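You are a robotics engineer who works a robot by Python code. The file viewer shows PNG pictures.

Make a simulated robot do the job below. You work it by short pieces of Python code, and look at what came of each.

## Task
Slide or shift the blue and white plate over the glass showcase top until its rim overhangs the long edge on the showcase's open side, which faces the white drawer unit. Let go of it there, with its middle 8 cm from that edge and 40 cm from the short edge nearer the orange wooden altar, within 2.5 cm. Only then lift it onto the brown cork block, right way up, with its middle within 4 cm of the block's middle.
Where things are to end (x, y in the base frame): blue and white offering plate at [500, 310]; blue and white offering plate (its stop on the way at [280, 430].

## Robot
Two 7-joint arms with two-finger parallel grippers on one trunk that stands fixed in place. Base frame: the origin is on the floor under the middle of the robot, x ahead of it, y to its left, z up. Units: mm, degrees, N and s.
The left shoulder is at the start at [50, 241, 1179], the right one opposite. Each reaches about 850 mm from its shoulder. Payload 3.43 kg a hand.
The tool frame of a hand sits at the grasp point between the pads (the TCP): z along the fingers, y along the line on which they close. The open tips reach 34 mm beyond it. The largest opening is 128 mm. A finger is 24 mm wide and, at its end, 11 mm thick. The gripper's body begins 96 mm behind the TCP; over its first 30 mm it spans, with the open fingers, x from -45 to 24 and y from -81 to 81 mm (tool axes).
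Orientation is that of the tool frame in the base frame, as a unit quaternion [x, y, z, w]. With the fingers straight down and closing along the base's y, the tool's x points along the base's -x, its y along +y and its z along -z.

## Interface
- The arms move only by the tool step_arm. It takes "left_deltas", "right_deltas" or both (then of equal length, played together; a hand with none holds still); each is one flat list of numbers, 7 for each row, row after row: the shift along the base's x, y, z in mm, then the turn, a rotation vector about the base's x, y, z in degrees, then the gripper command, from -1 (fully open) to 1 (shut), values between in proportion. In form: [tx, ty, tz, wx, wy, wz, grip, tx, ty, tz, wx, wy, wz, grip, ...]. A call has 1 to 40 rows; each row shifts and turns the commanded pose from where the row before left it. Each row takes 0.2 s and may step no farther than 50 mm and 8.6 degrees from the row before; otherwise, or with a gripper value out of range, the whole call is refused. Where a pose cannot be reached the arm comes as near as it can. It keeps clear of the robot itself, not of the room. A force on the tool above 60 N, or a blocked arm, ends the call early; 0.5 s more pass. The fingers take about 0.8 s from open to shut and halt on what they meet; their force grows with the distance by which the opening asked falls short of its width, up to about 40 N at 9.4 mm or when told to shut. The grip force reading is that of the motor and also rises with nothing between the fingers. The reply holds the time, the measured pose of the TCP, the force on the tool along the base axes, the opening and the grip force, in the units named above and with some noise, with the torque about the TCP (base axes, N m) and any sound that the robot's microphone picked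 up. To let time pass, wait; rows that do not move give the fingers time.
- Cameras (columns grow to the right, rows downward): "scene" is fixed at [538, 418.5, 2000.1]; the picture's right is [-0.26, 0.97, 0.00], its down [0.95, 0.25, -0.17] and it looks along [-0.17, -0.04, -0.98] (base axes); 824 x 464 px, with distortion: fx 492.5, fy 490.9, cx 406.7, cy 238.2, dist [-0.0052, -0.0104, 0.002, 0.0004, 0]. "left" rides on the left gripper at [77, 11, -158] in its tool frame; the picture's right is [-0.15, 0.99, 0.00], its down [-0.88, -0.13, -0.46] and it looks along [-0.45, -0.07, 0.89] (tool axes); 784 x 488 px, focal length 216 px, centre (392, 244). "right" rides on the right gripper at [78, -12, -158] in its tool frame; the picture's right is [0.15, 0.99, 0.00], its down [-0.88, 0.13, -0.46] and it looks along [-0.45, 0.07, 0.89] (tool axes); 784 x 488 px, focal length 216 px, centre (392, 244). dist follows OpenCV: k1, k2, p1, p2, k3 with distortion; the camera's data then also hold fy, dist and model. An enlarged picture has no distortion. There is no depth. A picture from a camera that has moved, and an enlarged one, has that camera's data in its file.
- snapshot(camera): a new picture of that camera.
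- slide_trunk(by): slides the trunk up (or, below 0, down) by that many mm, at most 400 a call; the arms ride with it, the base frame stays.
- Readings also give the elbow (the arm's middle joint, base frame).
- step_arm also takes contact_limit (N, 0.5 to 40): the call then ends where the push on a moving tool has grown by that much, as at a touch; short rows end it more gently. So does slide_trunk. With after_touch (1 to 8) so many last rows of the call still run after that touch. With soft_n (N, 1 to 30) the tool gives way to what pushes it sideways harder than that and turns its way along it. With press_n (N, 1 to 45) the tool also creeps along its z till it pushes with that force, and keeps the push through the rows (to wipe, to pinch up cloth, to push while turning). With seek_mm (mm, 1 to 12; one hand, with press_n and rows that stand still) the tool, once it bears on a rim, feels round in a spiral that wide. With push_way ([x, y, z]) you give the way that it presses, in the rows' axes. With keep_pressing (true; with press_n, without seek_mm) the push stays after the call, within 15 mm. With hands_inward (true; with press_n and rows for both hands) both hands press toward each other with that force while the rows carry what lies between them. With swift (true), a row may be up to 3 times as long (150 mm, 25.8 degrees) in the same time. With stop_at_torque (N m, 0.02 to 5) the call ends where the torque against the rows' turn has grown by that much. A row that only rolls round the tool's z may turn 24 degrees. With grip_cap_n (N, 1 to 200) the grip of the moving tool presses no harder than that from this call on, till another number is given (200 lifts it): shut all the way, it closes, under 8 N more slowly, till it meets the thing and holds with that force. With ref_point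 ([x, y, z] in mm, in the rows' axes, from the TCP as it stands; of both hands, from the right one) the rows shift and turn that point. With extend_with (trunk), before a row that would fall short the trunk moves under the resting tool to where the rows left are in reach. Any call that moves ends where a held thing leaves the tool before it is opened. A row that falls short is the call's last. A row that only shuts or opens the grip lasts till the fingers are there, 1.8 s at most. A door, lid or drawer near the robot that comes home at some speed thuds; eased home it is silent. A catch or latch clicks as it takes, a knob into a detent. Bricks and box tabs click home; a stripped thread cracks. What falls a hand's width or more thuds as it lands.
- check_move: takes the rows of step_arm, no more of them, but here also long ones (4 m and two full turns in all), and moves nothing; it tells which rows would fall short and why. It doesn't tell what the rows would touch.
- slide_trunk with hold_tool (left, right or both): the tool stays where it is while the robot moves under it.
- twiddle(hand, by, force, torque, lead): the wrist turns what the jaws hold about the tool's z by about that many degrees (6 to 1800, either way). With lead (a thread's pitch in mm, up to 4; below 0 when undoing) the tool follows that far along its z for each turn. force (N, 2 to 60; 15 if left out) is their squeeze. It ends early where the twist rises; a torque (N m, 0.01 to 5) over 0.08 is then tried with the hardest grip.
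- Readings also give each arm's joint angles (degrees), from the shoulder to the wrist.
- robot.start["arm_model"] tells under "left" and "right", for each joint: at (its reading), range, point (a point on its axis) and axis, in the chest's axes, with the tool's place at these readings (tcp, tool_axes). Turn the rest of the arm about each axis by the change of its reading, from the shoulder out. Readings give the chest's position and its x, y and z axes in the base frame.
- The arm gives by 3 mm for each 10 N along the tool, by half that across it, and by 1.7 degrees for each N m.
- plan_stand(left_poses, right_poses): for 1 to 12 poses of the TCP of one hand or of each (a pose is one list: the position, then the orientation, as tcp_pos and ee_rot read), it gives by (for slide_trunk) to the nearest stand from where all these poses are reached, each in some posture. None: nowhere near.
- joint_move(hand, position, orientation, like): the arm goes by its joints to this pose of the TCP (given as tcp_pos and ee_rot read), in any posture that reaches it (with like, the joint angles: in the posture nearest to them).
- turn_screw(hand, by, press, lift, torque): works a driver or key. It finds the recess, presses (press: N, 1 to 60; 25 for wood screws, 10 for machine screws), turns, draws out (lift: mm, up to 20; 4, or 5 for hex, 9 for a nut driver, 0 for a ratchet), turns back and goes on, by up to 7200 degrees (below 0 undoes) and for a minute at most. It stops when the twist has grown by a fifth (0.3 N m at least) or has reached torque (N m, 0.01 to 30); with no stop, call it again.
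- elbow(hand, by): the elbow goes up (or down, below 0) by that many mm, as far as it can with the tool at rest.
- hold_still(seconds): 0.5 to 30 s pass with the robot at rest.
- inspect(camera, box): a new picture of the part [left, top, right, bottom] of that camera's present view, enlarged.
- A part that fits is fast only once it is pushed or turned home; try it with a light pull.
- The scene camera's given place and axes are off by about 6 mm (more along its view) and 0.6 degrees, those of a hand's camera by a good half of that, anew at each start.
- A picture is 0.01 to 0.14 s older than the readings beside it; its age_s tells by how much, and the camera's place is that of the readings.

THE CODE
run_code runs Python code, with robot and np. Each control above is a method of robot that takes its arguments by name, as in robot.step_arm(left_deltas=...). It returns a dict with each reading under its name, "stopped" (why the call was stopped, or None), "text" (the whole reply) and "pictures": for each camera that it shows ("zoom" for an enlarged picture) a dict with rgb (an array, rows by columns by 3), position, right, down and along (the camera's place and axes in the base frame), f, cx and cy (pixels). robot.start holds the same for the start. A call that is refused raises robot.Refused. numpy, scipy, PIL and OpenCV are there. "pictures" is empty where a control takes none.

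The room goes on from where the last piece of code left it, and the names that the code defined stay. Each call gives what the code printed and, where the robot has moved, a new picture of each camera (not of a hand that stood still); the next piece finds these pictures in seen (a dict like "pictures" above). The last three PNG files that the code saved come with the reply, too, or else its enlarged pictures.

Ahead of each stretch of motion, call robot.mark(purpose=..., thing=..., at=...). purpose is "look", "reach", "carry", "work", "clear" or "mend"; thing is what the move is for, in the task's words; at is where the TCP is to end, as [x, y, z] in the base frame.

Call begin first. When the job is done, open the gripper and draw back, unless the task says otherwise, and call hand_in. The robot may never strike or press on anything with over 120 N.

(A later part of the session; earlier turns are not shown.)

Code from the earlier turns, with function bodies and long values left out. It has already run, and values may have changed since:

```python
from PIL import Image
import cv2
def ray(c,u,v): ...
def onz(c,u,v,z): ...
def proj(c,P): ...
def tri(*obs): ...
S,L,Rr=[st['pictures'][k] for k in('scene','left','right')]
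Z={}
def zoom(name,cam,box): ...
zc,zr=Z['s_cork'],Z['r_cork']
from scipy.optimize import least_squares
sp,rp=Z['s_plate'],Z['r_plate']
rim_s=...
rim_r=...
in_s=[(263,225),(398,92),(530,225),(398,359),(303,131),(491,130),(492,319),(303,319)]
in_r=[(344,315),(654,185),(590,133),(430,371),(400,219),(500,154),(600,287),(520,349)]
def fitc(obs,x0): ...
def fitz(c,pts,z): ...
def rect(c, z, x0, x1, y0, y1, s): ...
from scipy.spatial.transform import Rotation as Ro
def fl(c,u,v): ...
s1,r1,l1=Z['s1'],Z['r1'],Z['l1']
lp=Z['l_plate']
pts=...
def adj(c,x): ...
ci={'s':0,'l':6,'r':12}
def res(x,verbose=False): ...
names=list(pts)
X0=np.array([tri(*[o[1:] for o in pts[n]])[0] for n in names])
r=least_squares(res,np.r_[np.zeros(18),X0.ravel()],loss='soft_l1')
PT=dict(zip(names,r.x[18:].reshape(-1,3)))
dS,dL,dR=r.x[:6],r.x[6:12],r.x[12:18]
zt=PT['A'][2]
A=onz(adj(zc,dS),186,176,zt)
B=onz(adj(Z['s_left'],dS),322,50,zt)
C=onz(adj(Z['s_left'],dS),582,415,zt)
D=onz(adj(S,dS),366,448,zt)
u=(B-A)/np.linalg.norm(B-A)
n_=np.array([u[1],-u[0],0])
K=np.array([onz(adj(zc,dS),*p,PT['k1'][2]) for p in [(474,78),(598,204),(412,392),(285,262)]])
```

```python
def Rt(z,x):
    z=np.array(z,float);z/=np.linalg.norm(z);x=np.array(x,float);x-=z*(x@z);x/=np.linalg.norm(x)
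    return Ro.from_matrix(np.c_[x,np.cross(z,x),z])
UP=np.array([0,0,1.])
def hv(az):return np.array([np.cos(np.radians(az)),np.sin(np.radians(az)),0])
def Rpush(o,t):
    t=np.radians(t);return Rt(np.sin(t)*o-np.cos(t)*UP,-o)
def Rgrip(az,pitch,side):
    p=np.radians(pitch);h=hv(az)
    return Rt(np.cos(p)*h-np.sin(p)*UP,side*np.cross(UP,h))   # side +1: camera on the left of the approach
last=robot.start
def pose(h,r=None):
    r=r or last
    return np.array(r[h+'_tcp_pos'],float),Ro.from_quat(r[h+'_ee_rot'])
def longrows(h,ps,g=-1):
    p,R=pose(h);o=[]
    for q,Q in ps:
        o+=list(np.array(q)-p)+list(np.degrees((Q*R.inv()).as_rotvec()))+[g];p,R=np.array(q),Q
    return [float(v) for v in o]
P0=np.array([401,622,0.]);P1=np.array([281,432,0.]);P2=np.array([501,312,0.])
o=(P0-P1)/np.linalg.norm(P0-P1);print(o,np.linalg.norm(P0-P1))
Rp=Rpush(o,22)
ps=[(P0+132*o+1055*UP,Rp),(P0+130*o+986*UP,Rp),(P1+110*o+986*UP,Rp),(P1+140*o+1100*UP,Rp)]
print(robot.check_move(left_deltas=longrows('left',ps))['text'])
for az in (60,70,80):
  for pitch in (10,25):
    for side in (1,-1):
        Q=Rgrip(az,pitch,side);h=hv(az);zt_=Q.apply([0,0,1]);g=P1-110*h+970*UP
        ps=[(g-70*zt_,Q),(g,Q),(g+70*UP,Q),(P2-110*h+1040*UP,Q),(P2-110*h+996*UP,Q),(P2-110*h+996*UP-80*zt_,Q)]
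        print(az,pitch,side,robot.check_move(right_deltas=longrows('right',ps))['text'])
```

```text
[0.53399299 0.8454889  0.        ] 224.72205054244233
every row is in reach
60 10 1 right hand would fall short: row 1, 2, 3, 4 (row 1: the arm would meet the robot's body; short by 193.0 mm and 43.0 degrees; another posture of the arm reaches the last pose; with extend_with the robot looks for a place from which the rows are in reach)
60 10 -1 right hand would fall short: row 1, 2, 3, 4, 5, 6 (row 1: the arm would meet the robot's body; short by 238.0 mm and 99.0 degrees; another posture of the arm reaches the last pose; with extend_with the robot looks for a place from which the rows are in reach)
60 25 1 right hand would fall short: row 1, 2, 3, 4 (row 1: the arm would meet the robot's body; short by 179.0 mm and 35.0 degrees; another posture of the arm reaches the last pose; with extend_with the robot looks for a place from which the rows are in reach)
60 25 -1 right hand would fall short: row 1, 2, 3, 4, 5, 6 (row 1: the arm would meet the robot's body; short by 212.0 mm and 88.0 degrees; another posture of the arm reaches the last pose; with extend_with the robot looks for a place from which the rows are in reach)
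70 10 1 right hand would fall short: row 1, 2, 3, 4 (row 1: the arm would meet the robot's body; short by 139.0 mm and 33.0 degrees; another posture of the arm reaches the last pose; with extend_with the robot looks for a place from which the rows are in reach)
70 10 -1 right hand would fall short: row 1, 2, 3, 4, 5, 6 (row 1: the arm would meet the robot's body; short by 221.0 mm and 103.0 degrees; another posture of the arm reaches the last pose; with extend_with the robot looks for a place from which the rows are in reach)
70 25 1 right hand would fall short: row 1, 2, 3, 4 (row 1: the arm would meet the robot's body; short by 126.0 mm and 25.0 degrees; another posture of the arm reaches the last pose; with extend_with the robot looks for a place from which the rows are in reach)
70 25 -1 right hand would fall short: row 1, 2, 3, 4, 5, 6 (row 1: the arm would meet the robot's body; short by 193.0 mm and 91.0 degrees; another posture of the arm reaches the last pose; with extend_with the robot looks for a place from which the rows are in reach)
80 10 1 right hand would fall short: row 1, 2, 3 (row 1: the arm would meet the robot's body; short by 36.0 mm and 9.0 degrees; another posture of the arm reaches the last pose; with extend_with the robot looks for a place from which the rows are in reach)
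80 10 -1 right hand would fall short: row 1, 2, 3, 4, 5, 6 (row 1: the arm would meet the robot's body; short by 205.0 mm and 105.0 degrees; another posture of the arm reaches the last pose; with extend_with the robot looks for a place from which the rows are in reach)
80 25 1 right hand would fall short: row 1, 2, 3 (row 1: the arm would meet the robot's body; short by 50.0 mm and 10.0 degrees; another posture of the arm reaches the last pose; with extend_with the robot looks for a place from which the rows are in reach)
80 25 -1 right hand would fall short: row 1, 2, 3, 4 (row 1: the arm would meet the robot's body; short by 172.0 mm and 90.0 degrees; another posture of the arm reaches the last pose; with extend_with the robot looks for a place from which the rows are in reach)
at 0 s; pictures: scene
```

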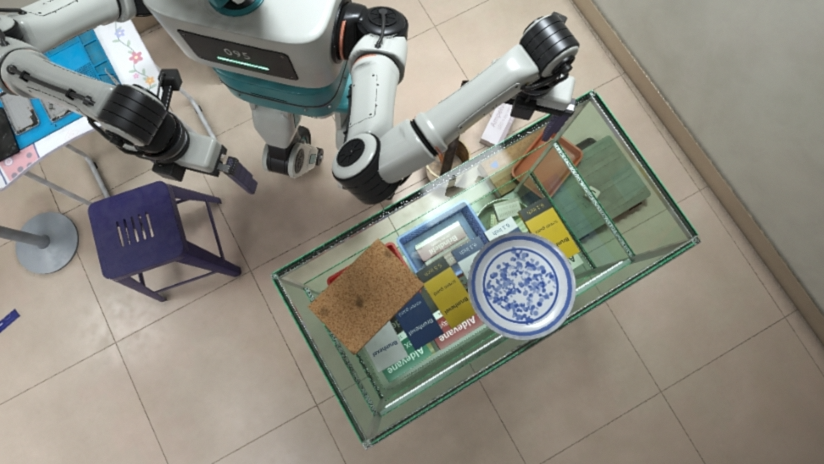

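```python
import re
def short(t):
    return t.replace('hand would fall short','short').replace('; with extend_with the robot looks for a place from which the rows are in reach','')[:190]
for az in (85,90,95,100):
  for pitch in (5,20):
        Q=Rgrip(az,pitch,1);h=hv(az);zt_=Q.apply([0,0,1]);g=P1-110*h+970*UP
        ps=[(g-60*zt_,Q),(g,Q),(g+70*UP,Q),(P2-110*h+1040*UP,Q),(P2-110*h+996*UP,Q),(P2-110*h+996*UP-80*zt_,Q)]
        print('R',az,pitch,short(robot.check_move(right_deltas=longrows('right',ps))['text']))
for az in (-10,0,10,20,30):
  for pitch in (5,20):
    for side in (1,-1):
        Q=Rgrip(az,pitch,side);h=hv(az);zt_=Q.apply([0,0,1]);g=P1-110*h+970*UP
        ps=[(g-60*zt_,Q),(g,Q),(g+70*UP,Q),(P2-110*h+1040*UP,Q),(P2-110*h+996*UP,Q),(P2-110*h+996*UP-80*zt_,Q)]
        print('L',az,pitch,side,short(robot.check_move(left_deltas=longrows('left',ps))['text']))
```

```text
R 85 5 every row is in reach
R 85 20 every row is in reach
R 90 5 every row is in reach
R 90 20 every row is in reach
R 95 5 every row is in reach
R 95 20 every row is in reach
R 100 5 every row is in reach
R 100 20 every row is in reach
L -10 5 1 left short: row 1, 4, 5, 6 (row 1: joint 4 at its end (1 is at the shoulder); short by 126.0 mm and 78.0 degrees; the last pose is in reach with the trunk moved by 50.0 mm)
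L -10 5 -1 left short: row 4, 5, 6 (row 4: joint 4 at its end (1 is at the shoulder); short by 127.0 mm and 0.0 degrees; the last pose is in reach with the trunk moved by 50.0 mm)
L -10 20 1 left short: row 1, 4, 5, 6 (row 1: joint 4 at its end (1 is at the shoulder); short by 97.0 mm and 61.0 degrees; the last pose is in reach with the trunk moved by -250.0 mm)
L -10 20 -1 left short: row 4, 5, 6 (row 4: joint 4 at its end (1 is at the shoulder); short by 184.0 mm and 0.0 degrees; the last pose is in reach with the trunk moved by -250.0 mm)
L 0 5 1 left short: row 1, 2, 3, 4, 5, 6 (row 1: joint 4 at its end (1 is at the shoulder); short by 144.0 mm and 81.0 degrees; no clear posture reaches the last pose from here; it does with the too
L 0 5 -1 left short: row 1, 4, 5, 6 (row 1: joint 1, 6 at its end (1 is at the shoulder); short by 8.0 mm and 5.0 degrees; no clear posture reaches the last pose from here; it does with the tool turn
L 0 20 1 left short: row 1, 2, 3, 4, 5, 6 (row 1: joint 4 at its end (1 is at the shoulder); short by 124.0 mm and 70.0 degrees; the last pose is in reach with the trunk moved by -300.0 mm)
L 0 20 -1 left short: row 4, 5, 6 (row 4: joint 4 at its end (1 is at the shoulder); short by 254.0 mm and 0.0 degrees; the last pose is in reach with the trunk moved by -300.0 mm)
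L 10 5 1 left short: row 1, 2, 3, 4, 5, 6 (row 1: joint 4 at its end (1 is at the shoulder); short by 159.0 mm and 80.0 degrees; no clear posture reaches the last pose from here; it does with the too
L 10 5 -1 left short: row 1, 2, 3, 4, 5, 6 (row 1: joint 1, 6 at its end (1 is at the shoulder); short by 18.0 mm and 10.0 degrees; no clear posture reaches the last pose from here; it does with the t
L 10 20 1 left short: row 1, 2, 3, 4, 5, 6 (row 1: joint 4 at its end (1 is at the shoulder); short by 140.0 mm and 69.0 degrees; the last pose is in reach with the trunk moved by -300.0 mm)
L 10 20 -1 left short: row 1, 2, 3, 4, 5, 6 (row 1: joint 4 at its end (1 is at the shoulder); short by 20.0 mm and 11.0 degrees; the last pose is in reach with the trunk moved by -300.0 mm)
L 20 5 1 left short: row 1, 2, 3, 4, 5, 6 (row 1: joint 4 at its end (1 is at the shoulder); short by 174.0 mm and 78.0 degrees; no clear posture reaches the last pose from here; it does with the too
L 20 5 -1 left short: row 1, 2, 3, 4, 5, 6 (row 1: joint 4 at its end (1 is at the shoulder); short by 63.0 mm and 36.0 degrees; no clear posture reaches the last pose from here; it does with the tool
L 20 20 1 left short: row 1, 2, 3, 4, 5, 6 (row 1: joint 4 at its end (1 is at the shoulder); short by 156.0 mm and 68.0 degrees; the last pose is in reach with the trunk moved by -300.0 mm)
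L 20 20 -1 left short: row 1, 2, 3, 4, 5, 6 (row 1: joint 4 at its end (1 is at the shoulder); short by 89.0 mm and 49.0 degrees; the last pose is in reach with the trunk moved by -300.0 mm)
L 30 5 1 left short: row 1, 2, 3, 4, 5, 6 (row 1: joint 4 at its end (1 is at the shoulder); short by 189.0 mm and 76.0 degrees; no clear posture reaches the last pose from here; it does with the too
L 30 5 -1 left short: row 1, 2, 3, 4, 5, 6 (row 1: joint 4 at its end (1 is at the shoulder); short by 126.0 mm and 69.0 degrees; no clear posture reaches the last pose from here; it does with the too
L 30 20 1 left short: row 1, 2, 3, 4, 5, 6 (row 1: joint 4 at its end (1 is at the shoulder); short by 171.0 mm and 65.0 degrees; no clear posture reaches the last pose from here; it does with the too
L 30 20 -1 left short: row 1, 2, 3, 4, 5, 6 (row 1: joint 4 at its end (1 is at the shoulder); short by 123.0 mm and 68.0 degrees; no clear posture reaches the last pose from here; it does with the too
at 0 s; pictures: scene
```

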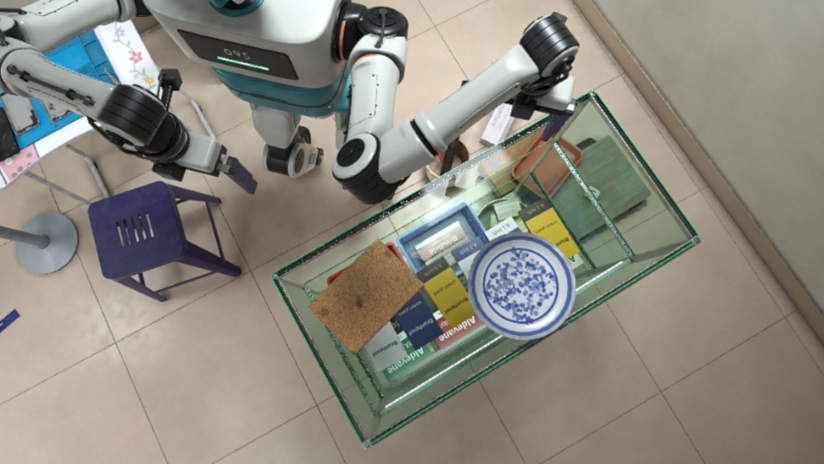

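```python
def pl(p,Q):return [float(v) for v in list(p)+list(Q.as_quat())]
for az in (55,65,70,75,80):
  for pitch in (5,20):
    for side in (1,-1):
        Q=Rgrip(az,pitch,side);h=hv(az);zt_=Q.apply([0,0,1]);g=P1-110*h+970*UP
        t=robot.plan_stand(right_poses=[pl(g-45*zt_,Q),pl(g,Q)])
        print(az,pitch,side,t['text'][:150])
```

```text
55 5 1 by: None
55 5 -1 by: None
55 20 1 by: None
55 20 -1 by: None
65 5 1 by: None
65 5 -1 by: None
65 20 1 by: None
65 20 -1 by: None
70 5 1 by: None
70 5 -1 by: None
70 20 1 by: None
70 20 -1 by: None
75 5 1 by: None
75 5 -1 by: 0.0
75 20 1 by: None
75 20 -1 by: 0.0
80 5 1 by: -100.0
80 5 -1 by: 0.0
80 20 1 by: None
80 20 -1 by: 0.0
at 0 s; pictures: scene
```

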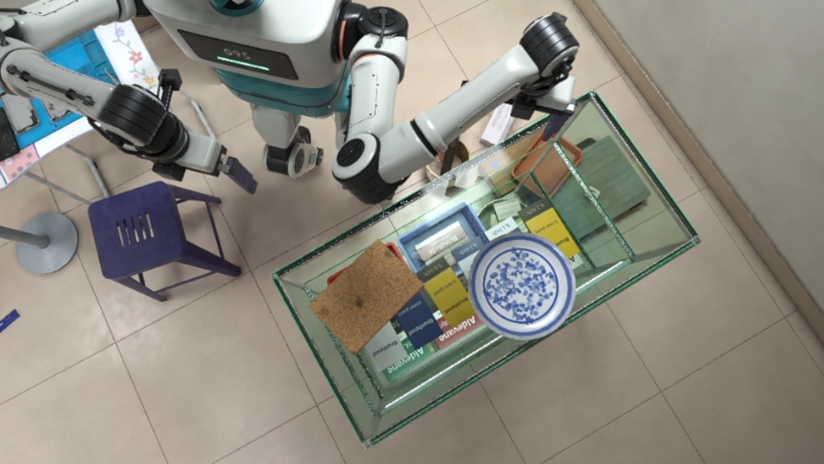

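```python
from scipy.spatial.transform import Slerp
def gcmd(mm):return float(np.clip(1-2*mm/128,-1,1))
def ease(n):
    t=np.linspace(0,1,n+1);return 0.35*t+0.65*(3*t**2-2*t**3)
def bez(cp,t):
    cp=[np.array(c,float) for c in cp]
    while len(cp)>1:cp=[a*(1-t)+b*t for a,b in zip(cp[:-1],cp[1:])]
    return cp[0]
def seg(p,R,q,Q,g0,g1,via=(),v=35,w=6.5,n=None,rs=(0,1),gs=(0,1)):
    # list of (pos,rot,grip), eased along a Bezier curve
    ts=np.linspace(0,1,200);cur=np.array([bez([p,*via,q],t) for t in ts])
    s=np.r_[0,np.cumsum(np.linalg.norm(np.diff(cur,axis=0),axis=1))]
    ang=np.degrees((Q*R.inv()).magnitude())
    n=n or max(2,int(np.ceil(1.33*max(s[-1]/v,ang/w/(rs[1]-rs[0])))))
    sl=Slerp([0,1],Ro.concatenate([R,Q]));out=[]
    for e in ease(n)[1:]:
        e=min(e,1.0)
        pos=np.array([np.interp(e*s[-1],s,cur[:,i]) for i in range(3)]) if s[-1]>1e-6 else np.array(q,float)
        fr=np.clip((e-rs[0])/(rs[1]-rs[0]),0,1);fg=np.clip((e-gs[0])/(gs[1]-gs[0]),0,1)
        out.append((pos,sl(fr),g0+(g1-g0)*fg))
    return out
def rows(p,R,tr):
    o=[]
    for q,Q,g in tr:
        o+=list(q-p)+list(np.degrees((Q*R.inv()).as_rotvec()))+[g];p,R=q,Q
    return [float(v) for v in o]
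def show(r,hs=('left','right')):
    print('t',r.get('time_s'),'stopped',r['stopped'])
    for h in hs:
        for k in('tcp_pos','ee_rot','force','wrist_torque','opening','gripper_force','joint angles','elbow'):
            if h+'_'+k in r:print(' ',h,k,r[h+'_'+k])
    for k in r:
        if 'sound' in k or 'chest position' in k:print(k,r[k])
p,R=pose('left');q=P0+134*o+1050*UP;gP=gcmd(90)
tr=seg(p,R,q,Rp,-1,gP,via=[(p+q)/2+40*UP],v=40)
rw=rows(p,R,tr);print(len(tr),robot.check_move(left_deltas=rw)['text'])
robot.mark(purpose='reach',thing='blue and white plate',at=[float(v) for v in P0+130*o+986*UP])
last=robot.step_arm(left_deltas=rw);print(last['text'])
```

```text
15 every row is in reach
time_s: 3.9
left_tcp_pos: [472.5, 736.1, 1051.1]
left_ee_rot: [-0.476, 0.859, 0.092, 0.167]
left_force: [0.1, -0.5, -0.8]
left_wrist_torque: [-0.02, 0.0, 0.02]
left_opening: 90.1
left_gripper_force: 0.1
left_joint angles: [99.1, 23.4, 82.9, 49.2, 91.8, 77.0, 164.2]
left_elbow: [318.9, 381.9, 1225.6]
right_tcp_pos: [371.4, 19.3, 1189.1]
right_ee_rot: [0.0, 1.0, 0.0, -0.001]
right_force: [-0.4, -0.7, -0.5]
right_wrist_torque: [0.02, -0.02, 0.0]
right_opening: 128.1
right_gripper_force: 0.1
right_joint angles: [124.6, 8.2, -86.6, 83.6, 123.7, -101.1, 79.8]
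right_elbow: [303.4, -267.0, 1355.6]
left joints allow a turn about the tool's z of: [330.0, 0.0]
trunk travel left (down, up): [-350.0, 51.0]
chest position: [-0.5, -0.2, 1179.0]
chest axes: [[1.0, 0.0, 0.0], [0.0, 1.0, 0.0001], [0.0, -0.0001, 1.0]]
at 4 s; pictures: scene, left
```

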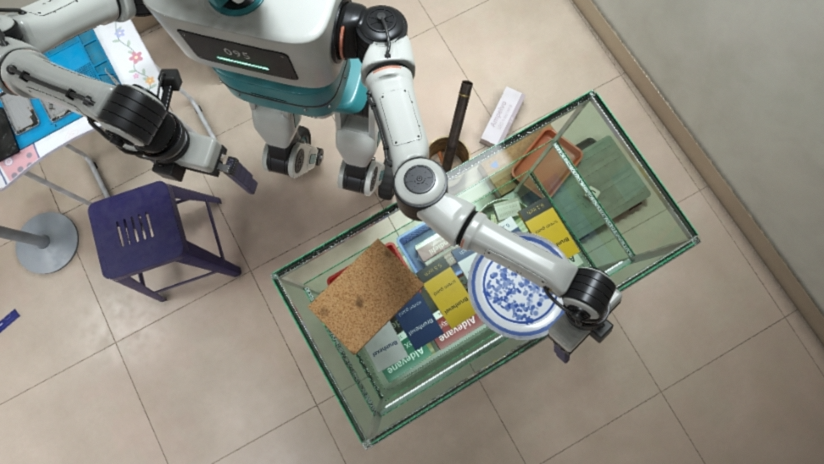

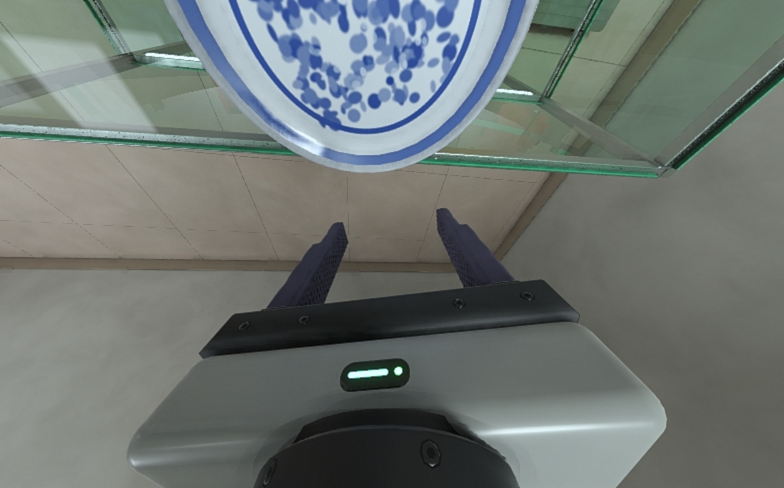

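```python
L2=seen['left'];S2=seen['scene']
zoom('l2a','left',[160,0,400,180]);zoom('l2b','left',[330,0,570,180]);zoom('l2c','left',[580,110,720,200])
```

```text
at 4 s; pictures: 087_zoom.png, 088_zoom.png, 089_zoom.png
```

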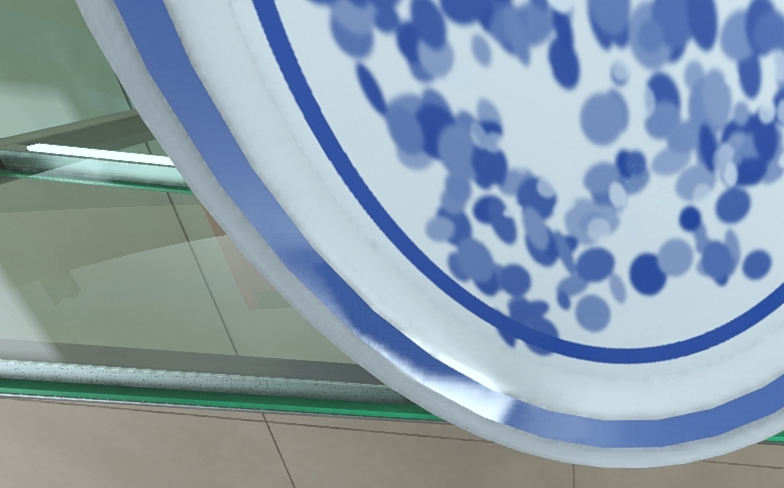

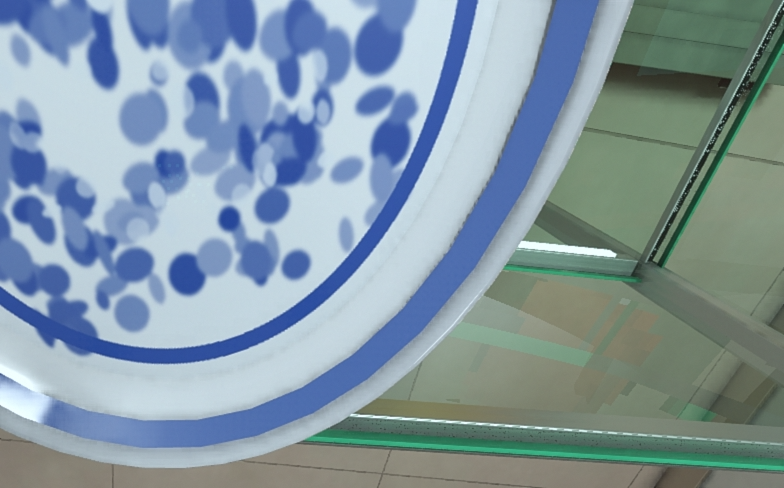

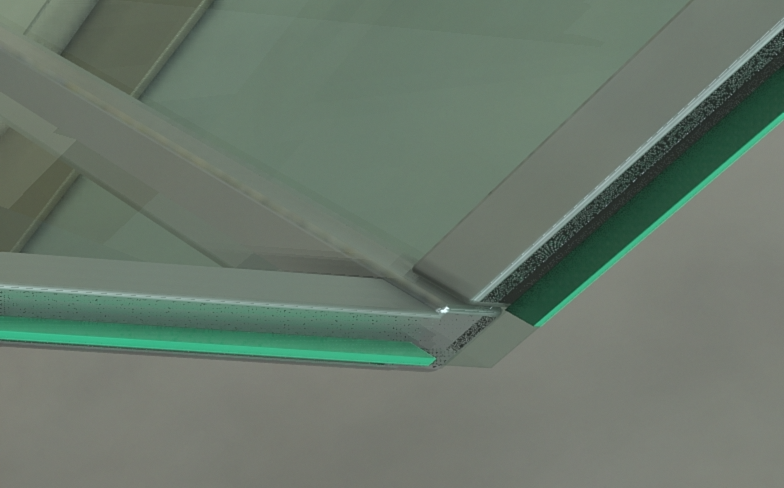

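```python
l2a,l2b,l2c=Z['l2a'],Z['l2b'],Z['l2c'];rp2=Z['r_plate2']
def adj(c,x):
    # error in the camera's own frame
    c=dict(c);M=np.c_[c['right'],c['down'],c['along']]
    R=Ro.from_rotvec(M@np.radians(x[3:6]))
    c['position']=np.array(c['position'])+M@x[:3]
    for k in('right','down','along'):c[k]=R.apply(c[k])
    return c
pts['p3']=[('s',sp,463,291),('r',rp2,595,246),('l',l2b,188,273)]
pts['p5']=[('s',sp,450,323),('r',rp2,539,298),('l',l2b,131,313)]
pts['p6']=[('s',sp,491,258),('r',rp2,712,186),('l',l2b,296,264)]
pts['p7']=[('s',sp,425,243),('r',rp2,543,195),('l',l2b,143,118)]
pts['p8']=[('s',sp,464,262),('r',rp2,635,198),('l',l2b,229,218)]
pts['C']=[('s',Z['s_left'],582,415),('l',Z['l_show'],569,376),('l',l2c,494,367)]
def res(x,verbose=False):
    o=[];X=x[18:].reshape(-1,3)
    for n,P in zip(names,X):
        for k,c,u,v in pts[n]:
            cc=adj(c,x[ci[k]:ci[k]+6]);sig=max(0.7,c['f']/(1000 if k=='s' else 450))
            e=(proj(cc,P)[0]-(u,v));o+=list(e/sig)
            if verbose and np.hypot(*e)/sig>1.5:print(n,k,e.round(1))
        if n in('t1','t2','t3'):o.append(P[2]/1)
    o.append((X[names.index('k1')][2]-X[names.index('k2')][2])/1)
    o+=list(x[0:3]/[4,4,8])+list(x[3:6]/.4)+list(x[6:9]/2.5)+list(x[9:12]/.25)+list(x[12:15]/2.5)+list(x[15:18]/.25)
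    return np.array(o)
def BA():
    global names,PT,dS,dL,dR
    names=list(pts);X0=np.array([tri(*[o[1:] for o in pts[n]])[0] for n in names])
    r=least_squares(res,np.r_[np.zeros(18),X0.ravel()],loss='soft_l1');res(r.x,True)
    print(r.x[:18].reshape(3,6).round(2))
    PT=dict(zip(names,r.x[18:].reshape(-1,3)));dS,dL,dR=r.x[:6],r.x[6:12],r.x[12:18]
BA()
for n in PT:
    if n[0] in 'ACkp':print(n,PT[n].round(1))
rim_la=[(76,0),(115,72),(172,160),(240,250),(330,337),(420,404),(520,452),(620,467)]
rim_lb=[(633,0),(590,112),(540,208),(470,312),(400,377),(300,441),(160,467)]
print(fitc([(adj(sp,dS),rim_s),(adj(rp,dR),rim_r),(adj(l2a,dL),rim_la),(adj(l2b,dL),rim_lb)],[390,640,950,115]))
for z in (930,935,940):print(z,proj(adj(zr,dR),[*PT['k2'][:2],z]).round(1))
```

```text
b1 l [-2.6 -0. ]
C s [-0.3 -3.2]
C l [6.6 0.9]
p6 s [11.5 -1.8]
p7 s [-10.8   9.8]
[[-0.18 -7.01 -2.12 -0.21 -0.19  0.47]
 [ 2.92 -2.17 -5.81  0.13  0.02 -0.19]
 [ 0.8   2.39  1.82 -0.09  0.1   0.39]]
A [508.3  99.1 930.8]
C [196.4 995.1 932.6]
k1 [448.4 428.2 966.8]
k2 [377.2 307.8 966.6]
p1 [431.9 556.8 969.8]
p2 [337.5 602.5 968.3]
p3 [426.9 669.8 967.8]
p4 [411.6 623.7 967. ]
p5 [447.5 666.  968.4]
p6 [401.1 688.5 968.5]
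p7 [412.2 637.6 968. ]
p8 [409.  667.3 968.5]
(array([398.5, 623.9, 978.2, 111.4]), array([ 0.1, -1.7, -1.2,  0. ,  0.6,  1.7,  2.3,  2.6,  0.6, -0.6, -1. ,
       -0.4, -0.7,  0.7,  1.3,  0.8,  0.8,  1.3,  0.7, -0.3,  0. ,  0.8,
        0.6, -0.7, -1.9, -0.3,  1.5,  0.2,  2. ,  4.1,  2.6,  2.4,  1.5,
       -2. , -1.8, -1.8, -1.3, -2. , -1.4, -0.2, -0.9, -1.8, -1.7, -1.8,
       -0.7, -1.6, -0.6, -0.9]))
930 [[484.   97.7]]
935 [[488.7  99.9]]
940 [[493.4 102.2]]
at 4 s; pictures: none, as the robot has not moved
```

```python
Pl=np.array([onz(adj(l2a,dL),*p_,977)[:2] for p_ in rim_la]+[onz(adj(l2b,dL),*p_,977)[:2] for p_ in rim_lb])
print(least_squares(lambda x:np.hypot(*(Pl-x).T)-111.5,[400,620]).x)
P0=np.array([399,622,0.]);P1=np.array([280,433,0.]);o=(P0-P1)/np.linalg.norm(P0-P1);print(o)
p,R=pose('left');q=P0+120*o+989*UP
tr=seg(p,R,q,Rp,gP,gP,via=[P0+136*o+992*UP],v=18)
rw=rows(p,R,tr);print(robot.check_move(left_deltas=rw)['text'])
last=robot.step_arm(left_deltas=rw);show(last,['left'])
if last['stopped'] is None:
    robot.mark(purpose='work',thing='blue and white plate',at=[float(v) for v in P1+109*o+989*UP])
    p,R=pose('left');q=P1+(109+40)*o+989*UP
    steps=[3,4,5,5,6,8,10]+[12]*11+[10,8,6,4]
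    s=np.cumsum(steps)/sum(steps)
    tr=[(p+(q-p)*e,Rp,gP) for e in s]
    last=robot.step_arm(left_deltas=rows(p,R,tr));print(last['text'])
```

```text
[397.97508146 623.51798329]
[0.53281327 0.84623284 0.        ]
every row is in reach
t 5.3 stopped None
  left tcp_pos [463.0, 722.5, 987.9]
  left ee_rot [-0.471, 0.861, 0.091, 0.169]
  left force [-0.4, 0.1, -0.8]
  left wrist_torque [0.0, 0.03, -0.04]
  left opening 90.1
  left gripper_force 0.0
  left joint angles [93.1, 18.4, 88.5, 60.3, 96.1, 71.5, 157.3]
  left elbow [336.0, 357.6, 1195.9]
chest position [-0.6, -0.1, 1179.0]
time_s: 10.0
left_tcp_pos: [358.9, 558.6, 988.5]
left_ee_rot: [-0.475, 0.859, 0.093, 0.166]
left_force: [0.8, 1.1, 0.1]
left_wrist_torque: [-0.03, -0.03, 0.0]
left_opening: 90.1
left_gripper_force: 0.2
left_joint angles: [95.3, -14.0, 89.2, 115.7, 100.0, 73.9, 133.9]
left_elbow: [353.1, 184.8, 1209.0]
right_tcp_pos: [371.3, 19.4, 1189.1]
right_ee_rot: [0.0, 1.0, 0.0, -0.001]
right_force: [0.3, 0.8, 0.2]
right_wrist_torque: [0.01, 0.01, 0.01]
right_opening: 128.1
right_gripper_force: 0.1
right_joint angles: [124.6, 8.2, -86.6, 83.6, 123.7, -101.1, 79.8]
right_elbow: [303.4, -267.0, 1355.6]
left joints allow a turn about the tool's z of: [320.0, -40.0]
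trunk travel left (down, up): [-350.0, 51.0]
chest position: [-0.5, -0.1, 1179.0]
chest axes: [[1.0, 0.0, 0.0], [0.0, 1.0, 0.0], [0.0, 0.0, 1.0]]
at 10 s; pictures: scene, left
```

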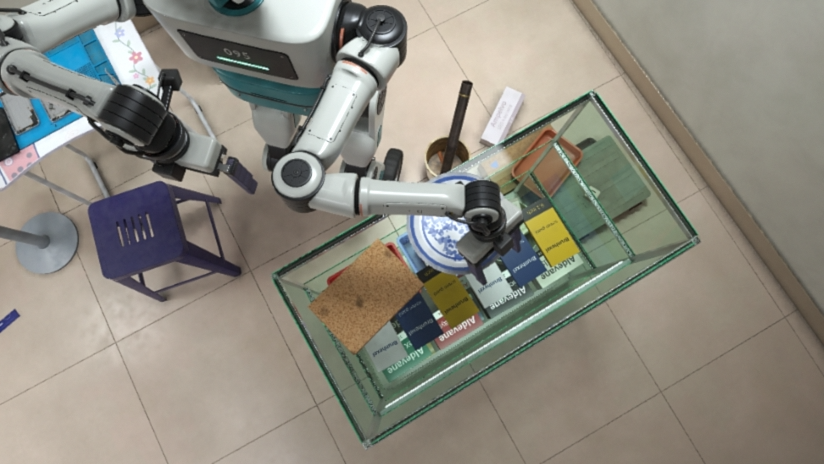

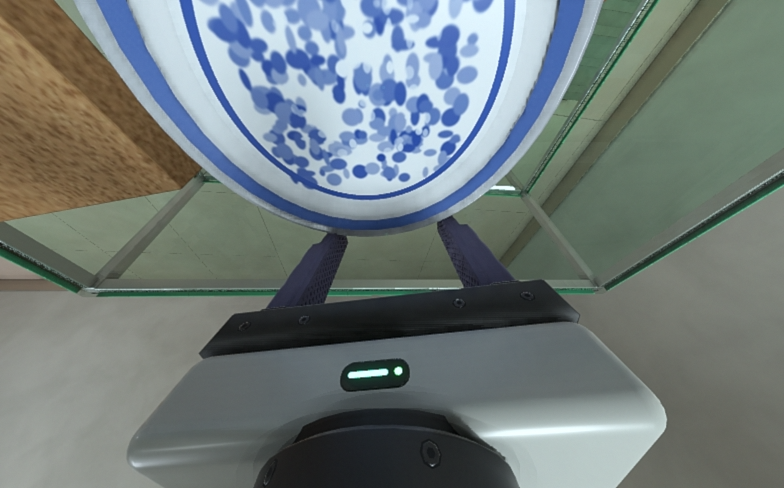

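```python
L3=seen['left'];S3=seen['scene']
zoom('s3','scene',[370,160,540,300]);zoom('l3a','left',[0,0,400,250]);zoom('l3b','left',[330,0,730,250])
```

```text
at 10 s; pictures: 094_zoom.png, 095_zoom.png, 096_zoom.png
```

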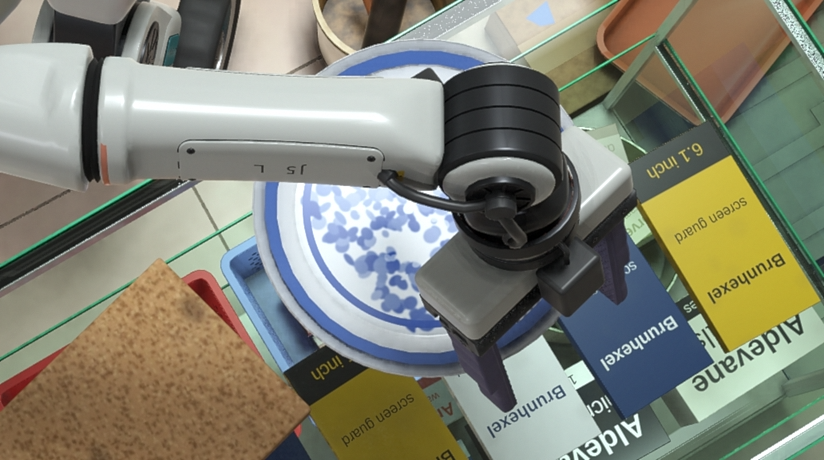

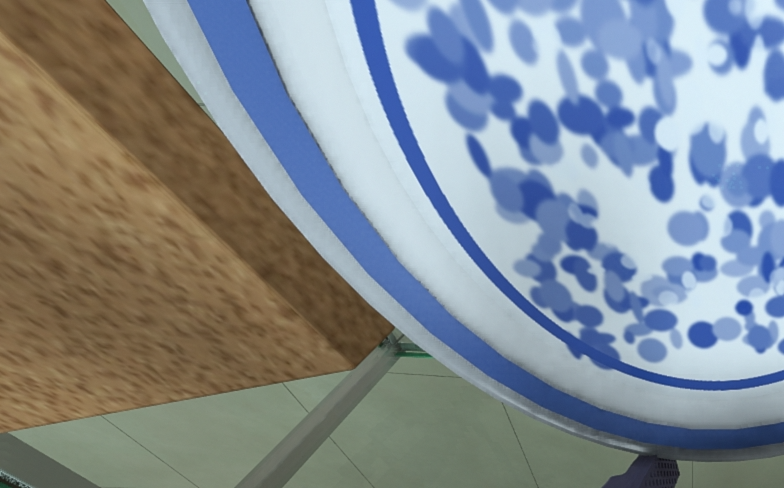

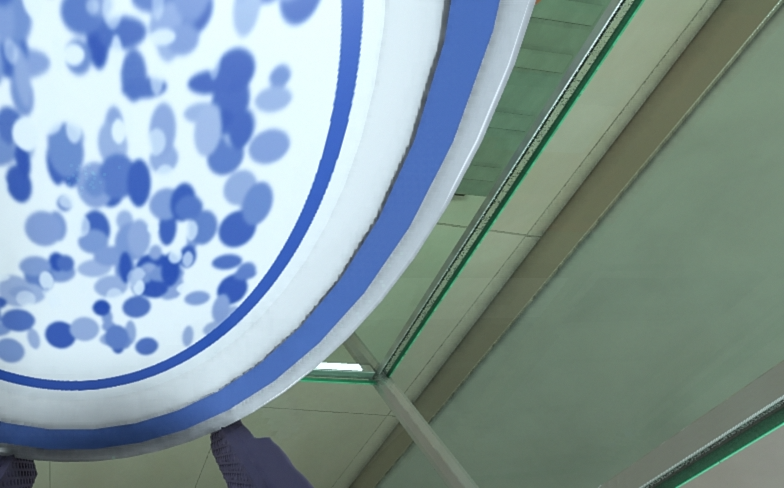

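```python
s3,l3a,l3b=Z['s3'],Z['l3a'],Z['l3b']
rs3=[(254,200),(262,262),(300,325),(360,364),(430,376),(350,55),(420,39),(490,52),(555,320)]
r3a=[(144,0),(190,85),(260,182),(330,260),(420,345),(500,400),(600,444),(720,461)]
r3b=[(536,0),(490,122),(440,220),(370,315),(300,380),(180,446),(80,461)]
print(fitc([(adj(s3,dS),rs3),(adj(l3a,dL),r3a),(adj(l3b,dL),r3b)],[300,460,970,112]))
print(fitz(adj(s3,dS),rs3,977))
print('k1',tri((adj(zc,dS),598,204),(adj(zr,dR),643,243),(adj(l3a,dL),353,370)))
for z in (930,935,940,945):print(z,proj(adj(l3a,dL),[*PT['k1'][:2],z]).round(1))
print(proj(adj(l3a,dL),PT['k1']))
print('D',tri((adj(S,dS),366,448),(adj(L3,dL),82,295)),'C',tri((adj(Z['s_left'],dS),582,415),(adj(L3,dL),604,293)))
```

```text
(array([301.6, 466.5, 974.6, 111.7]), array([-1. , -0. ,  0.7, -0.1, -0.8,  0.6,  1.2,  1.7, -0. , -0.6,  0.3,
        0.1, -0.8, -0.1,  0.4,  0.7,  0.2, -1.5, -1.3, -0.6, -0.3, -0.2,
        1.2,  0.2]))
(array([301.4, 466.7, 111.9]), 0.6)
k1 (array([448.4, 428. , 966.4]), [0.8, 0.8, 0.6])
930 [[403.4 322.6]]
935 [[397.3 328.7]]
940 [[391.  334.9]]
945 [[384.5 341.4]]
[[353.0200154  372.86420623]]
D (array([800.2, 390.6, 931.9]), [4.2, 4.2]) C (array([197.2, 998. , 928.8]), [0.9, 0.9])
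at 10 s; pictures: none, as the robot has not moved
```

```python
p,R=pose('left');dlt=np.array([280-301.5,433-466.6,0])
steps=np.array([3,6,8,8,7,5,3.]);s=np.cumsum(steps)/steps.sum()
tr=[(p+dlt*e,Rp,gP) for e in s]
last=robot.step_arm(left_deltas=rows(p,R,tr));show(last,['left'])
L4=robot.snapshot(camera='left')['pictures']['left']
if last['stopped'] is None:
    p,R=pose('left');q=np.array([230,790,1120.]);Q=Rpush(hv(75),18)
    tr=seg(p,R,q,Q,gP,gP,via=[p+45*o+25*UP,p+70*o+125*UP],v=38,rs=(0.15,1))
    rw=rows(p,R,tr);c=robot.check_move(left_deltas=rw)['text'];print(len(tr),c)
    if 'every row' in c:
        robot.mark(purpose='clear',thing='blue and white plate',at=[float(v) for v in q])
        last=robot.step_arm(left_deltas=rw);show(last,['left'])
```

```text
t 11.7 stopped None
  left tcp_pos [337.5, 525.7, 988.8]
  left ee_rot [-0.474, 0.86, 0.093, 0.166]
  left force [0.8, 1.1, 1.4]
  left wrist_torque [-0.04, 0.0, 0.01]
  left opening 90.1
  left gripper_force 0.4
  left joint angles [95.5, -19.7, 88.9, 124.2, 100.3, 74.6, 131.0]
  left elbow [350.9, 154.5, 1208.4]
chest position [-0.5, -0.1, 1179.0]
12 every row is in reach
t 14.6 stopped None
  left tcp_pos [227.7, 788.8, 1120.4]
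  left ee_rot [-0.601, 0.784, 0.093, 0.125]
  left force [-1.2, 1.0, -0.5]
  left wrist_torque [0.0, -0.02, 0.01]
  left opening 90.1
  left gripper_force 0.0
  left joint angles [114.5, 34.1, 72.7, 67.2, 81.8, 84.9, 149.3]
  left elbow [270.5, 433.3, 1288.1]
chest position [-0.5, -0.2, 1179.0]
at 15 s; pictures: scene, left
```

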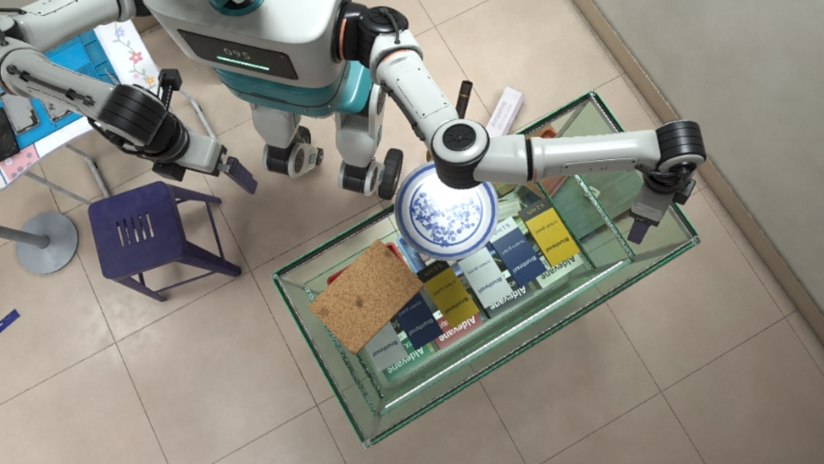

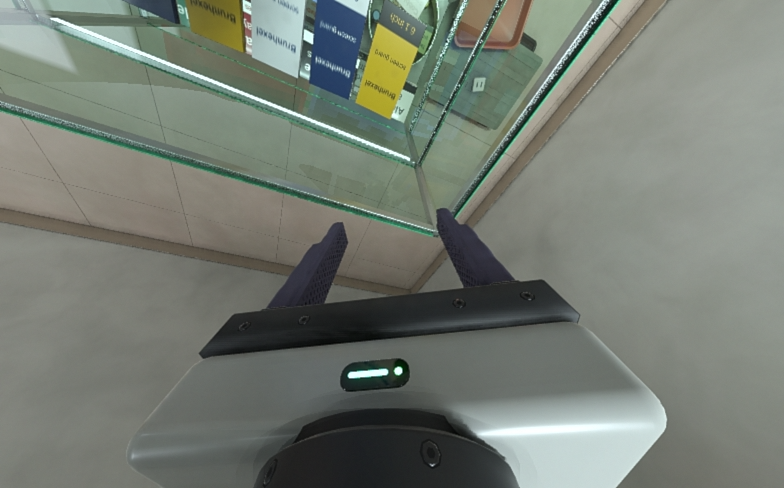

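```python
S4=seen['scene'];s4=zoom('s4','scene',[370,150,520,275])
Q=Rgrip(86,15,1);h=hv(86);zt_=Q.apply([0,0,1]);g=P1-112*h+972*UP
p,R=pose('right');q=g-75*zt_
tr=seg(p,R,q,Q,-1,gcmd(40),via=[np.array([330,110,1040.])],v=38)
rw=rows(p,R,tr);print(q,len(tr),robot.check_move(right_deltas=rw)['text'])
Image.fromarray(s4['rgb']).save('s4.png')
```

```text
[267.13380648 249.00486041 991.41142838] 16 every row is in reach
at 15 s; pictures: scene, s4.png
```

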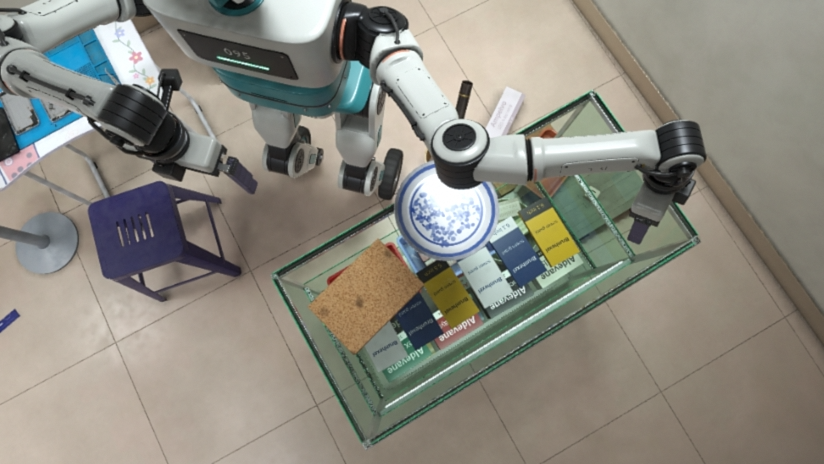

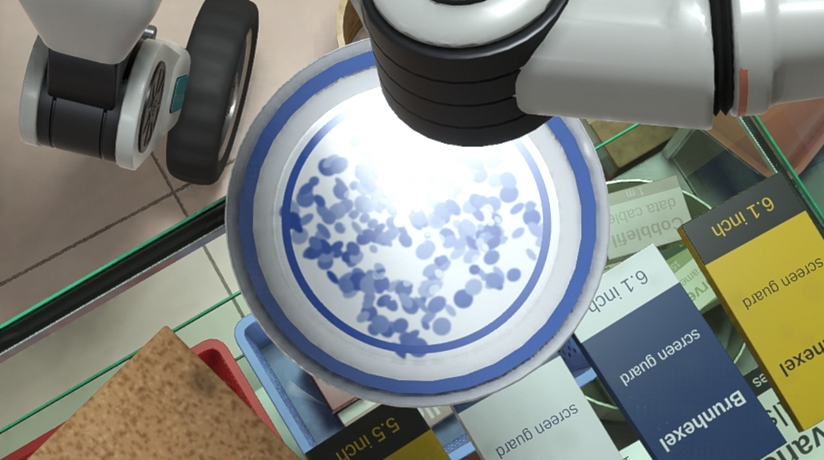

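```python
rs4=[(225,215),(236,155),(275,92),(330,52),(370,39),(240,290),(285,358),(350,398),(420,408),(500,388),(570,332),(603,265),(609,205),(590,135)]
c4,sd=fitz(adj(s4,dS),rs4,975);print(c4,sd)
A=onz(adj(zc,dS),186,176,933);B=onz(adj(Z['s_left'],dS),322,50,933)
u=(B-A)/np.linalg.norm(B-A);n_=np.array([u[1],-u[0],0]);Pc=np.array([c4[0],c4[1],0])
du,dn=(Pc-A)[:2]@u[:2],(Pc-A)[:2]@n_[:2];print('from short edge',du,'from long edge',dn)
if abs(du-400)<12 and abs(dn-80)<12:
    robot.mark(purpose='reach',thing='blue and white plate',at=[float(v) for v in g])
    last=robot.step_arm(right_deltas=rw);print(last['text'])
```

```text
[279.1 433.7 112.3] 0.86
from short edge 397.44185315217584 from long edge 75.71968255796611
time_s: 18.2
left_tcp_pos: [228.1, 788.7, 1120.0]
left_ee_rot: [-0.601, 0.784, 0.094, 0.126]
left_force: [1.0, 0.0, -1.6]
left_wrist_torque: [0.01, -0.02, 0.04]
left_opening: 90.1
left_gripper_force: 0.1
left_joint angles: [115.2, 33.8, 73.2, 67.3, 80.9, 84.2, 149.4]
left_elbow: [273.3, 430.9, 1288.0]
right_tcp_pos: [267.7, 249.0, 991.7]
right_ee_rot: [0.028, 0.793, 0.608, 0.022]
right_force: [0.6, 0.6, -0.2]
right_wrist_torque: [-0.01, 0.03, -0.01]
right_opening: 39.9
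right_gripper_force: 0.1
right_joint angles: [60.1, 9.0, -91.5, 116.9, 19.2, -30.4, 132.7]
right_elbow: [316.8, -270.6, 1023.8]
right joints allow a turn about the tool's z of: [100.0, -200.0]
trunk travel left (down, up): [-350.0, 51.0]
chest position: [0.4, -0.7, 1178.4]
chest axes: [[1.0, 0.0, -0.0001], [0.0, 1.0, 0.0], [0.0001, 0.0, 1.0]]
at 18 s; pictures: scene, right
```

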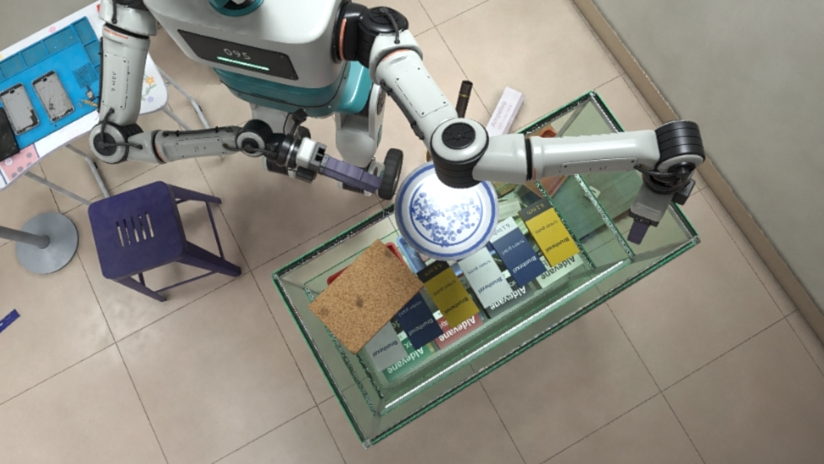

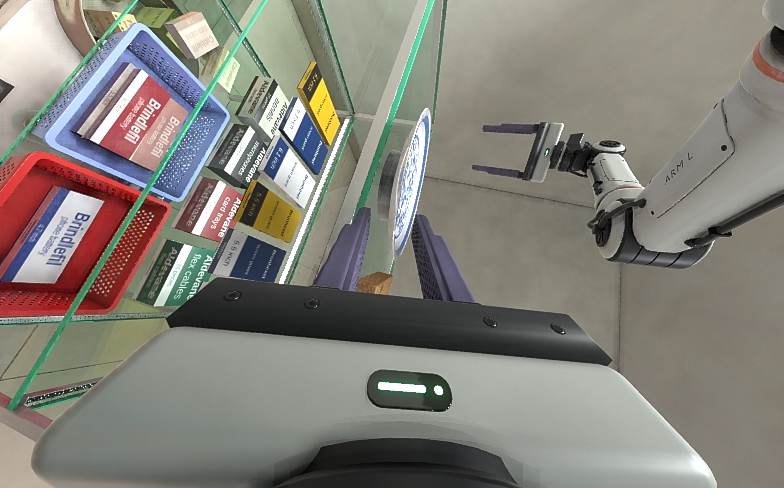

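```python
R5=seen['right']
z5=zoom('r5','right',[300,95,500,285]);z5b=zoom('r5b','right',[340,170,460,270])
def upright(c,ctr,f=1300,W=1100,H=520):
    a=np.array(ctr)-c['position'];a/=np.linalg.norm(a);rt=np.cross(a,UP);rt/=np.linalg.norm(rt);dn_=np.cross(a,rt)
    v={'position':c['position'],'right':rt,'down':dn_,'along':a,'f':f,'cx':W/2,'cy':H/2}
    U,V=np.meshgrid(np.arange(W),np.arange(H))
    Dd=((U-W/2)/f)[...,None]*rt+((V-H/2)/f)[...,None]*dn_+a
    uv=proj(c,c['position']+Dd.reshape(-1,3)*100).reshape(H,W,2).astype(np.float32)
    v['rgb']=cv2.remap(c['rgb'],uv[...,0],uv[...,1],cv2.INTER_CUBIC);return v
V5=upright(adj(z5,dR),[279,433,965]);Image.fromarray(V5['rgb']).save('v5.png')
def circ(v,img,c,r,z,col):
    t=np.linspace(0,2*np.pi,200);P=np.c_[c[0]+r*np.cos(t),c[1]+r*np.sin(t),np.full(200,z)]
    for a,b in proj(v,P):cv2.circle(img,(int(round(a)),int(round(b))),1,col,-1)
im=V5['rgb'].copy()
circ(V5,im,Pc,112,975,(255,0,0));circ(V5,im,Pc,79,965,(0,255,0));circ(V5,im,Pc,50,935,(255,255,0))
Image.fromarray(im).save('v5o.png');print(V5['position'])
```

```text
[ 181.66078555  100.23391168 1024.34563738]
at 18 s; pictures: v5.png, v5o.png
```

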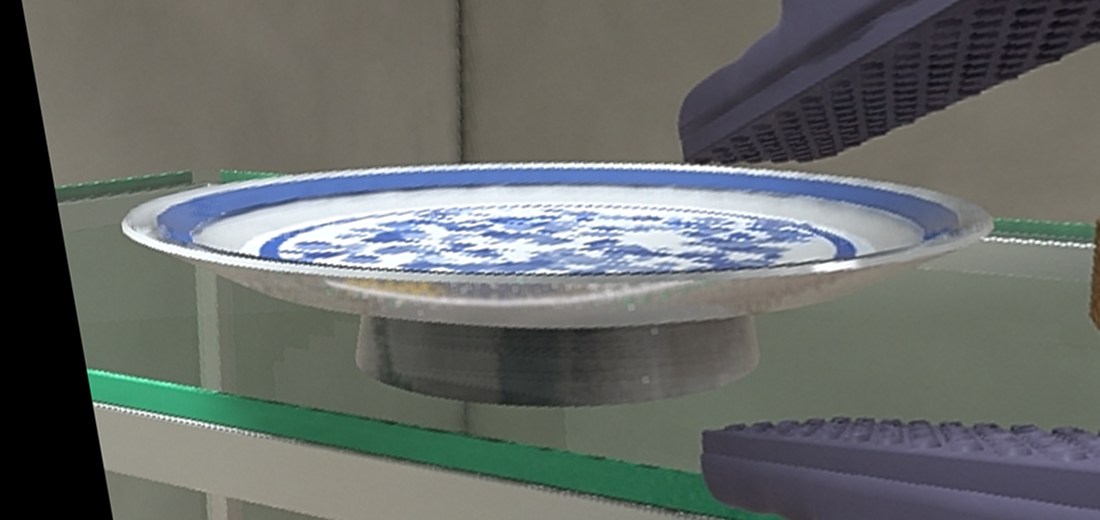

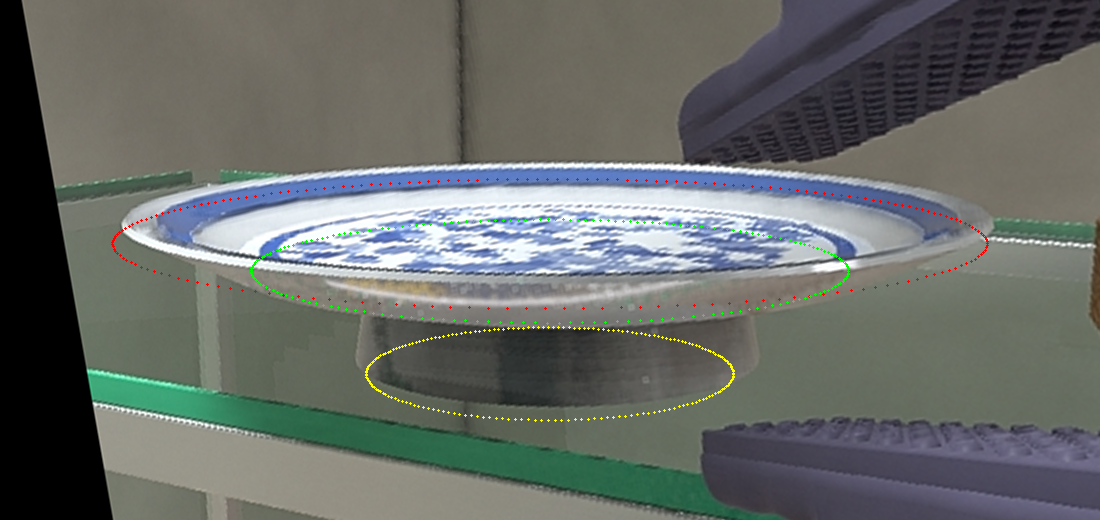

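```python
def fit_ring(v,pix,x0,fixr=None):
    t=np.linspace(0,2*np.pi,3000)
    def f(x):
        r=fixr or x[1]
        P=np.c_[Pc[0]+x[2]+r*np.cos(t),Pc[1]+r*np.sin(t),np.full(t.size,x[0])]
        uv=proj(v,P);return [np.min(np.hypot(*(uv-np.array(q_)).T)) for q_ in pix]
    r=least_squares(f,x0,diff_step=1e-4,x_scale=1);return r.x.round(1),np.round(r.fun,1)
print('rim',fit_ring(V5,[(122,226),(993,224),(550,162),(300,174),(800,174),(550,277),(300,266),(800,266)],[980,112,2]))
print('foot',fit_ring(V5,[(356,358),(759,358),(555,407),(450,398),(660,399),(380,381),(735,381)],[940,55,2]))
print('ring',fit_ring(V5,[(258,254),(857,254),(555,206),(400,214),(700,213)],[968,80,2]))
pr,Rr_=pose('right')
z6=zoom('r6','right',[345,195,445,265])
im=z6['rgb'].copy()
for cam,col in((z6,(255,0,0)),(adj(z6,dR),(0,255,0))):
  for sy in(-1,1):
    for x in(-12,-6,0,6,12):
        for zz in(34,17,0):
            a,b=proj(cam,pr+Rr_.apply([x,sy*20,zz]))[0];cv2.circle(im,(int(a),int(b)),2,col,-1)
Image.fromarray(im).save('f.png')
V6=upright(adj(z6,dR),pr+Rr_.apply([0,0,20]),f=1500,W=800,H=700);Image.fromarray(V6['rgb']).save('f2.png')
```

```text
rim (array([980.7, 111.7,   1.7]), array([0.2, 0.7, 0.6, 0.8, 1.6, 0.3, 0.2, 1.6]))
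foot (array([939.5,  54.8,   2.2]), array([0.1, 0.1, 0.8, 0.6, 0.6, 0.4, 0.1]))
ring (array([969.1,  79.2,   2.1]), array([0. , 0.1, 0.7, 0.3, 0.4]))
at 18 s; pictures: f.png, f2.png
```

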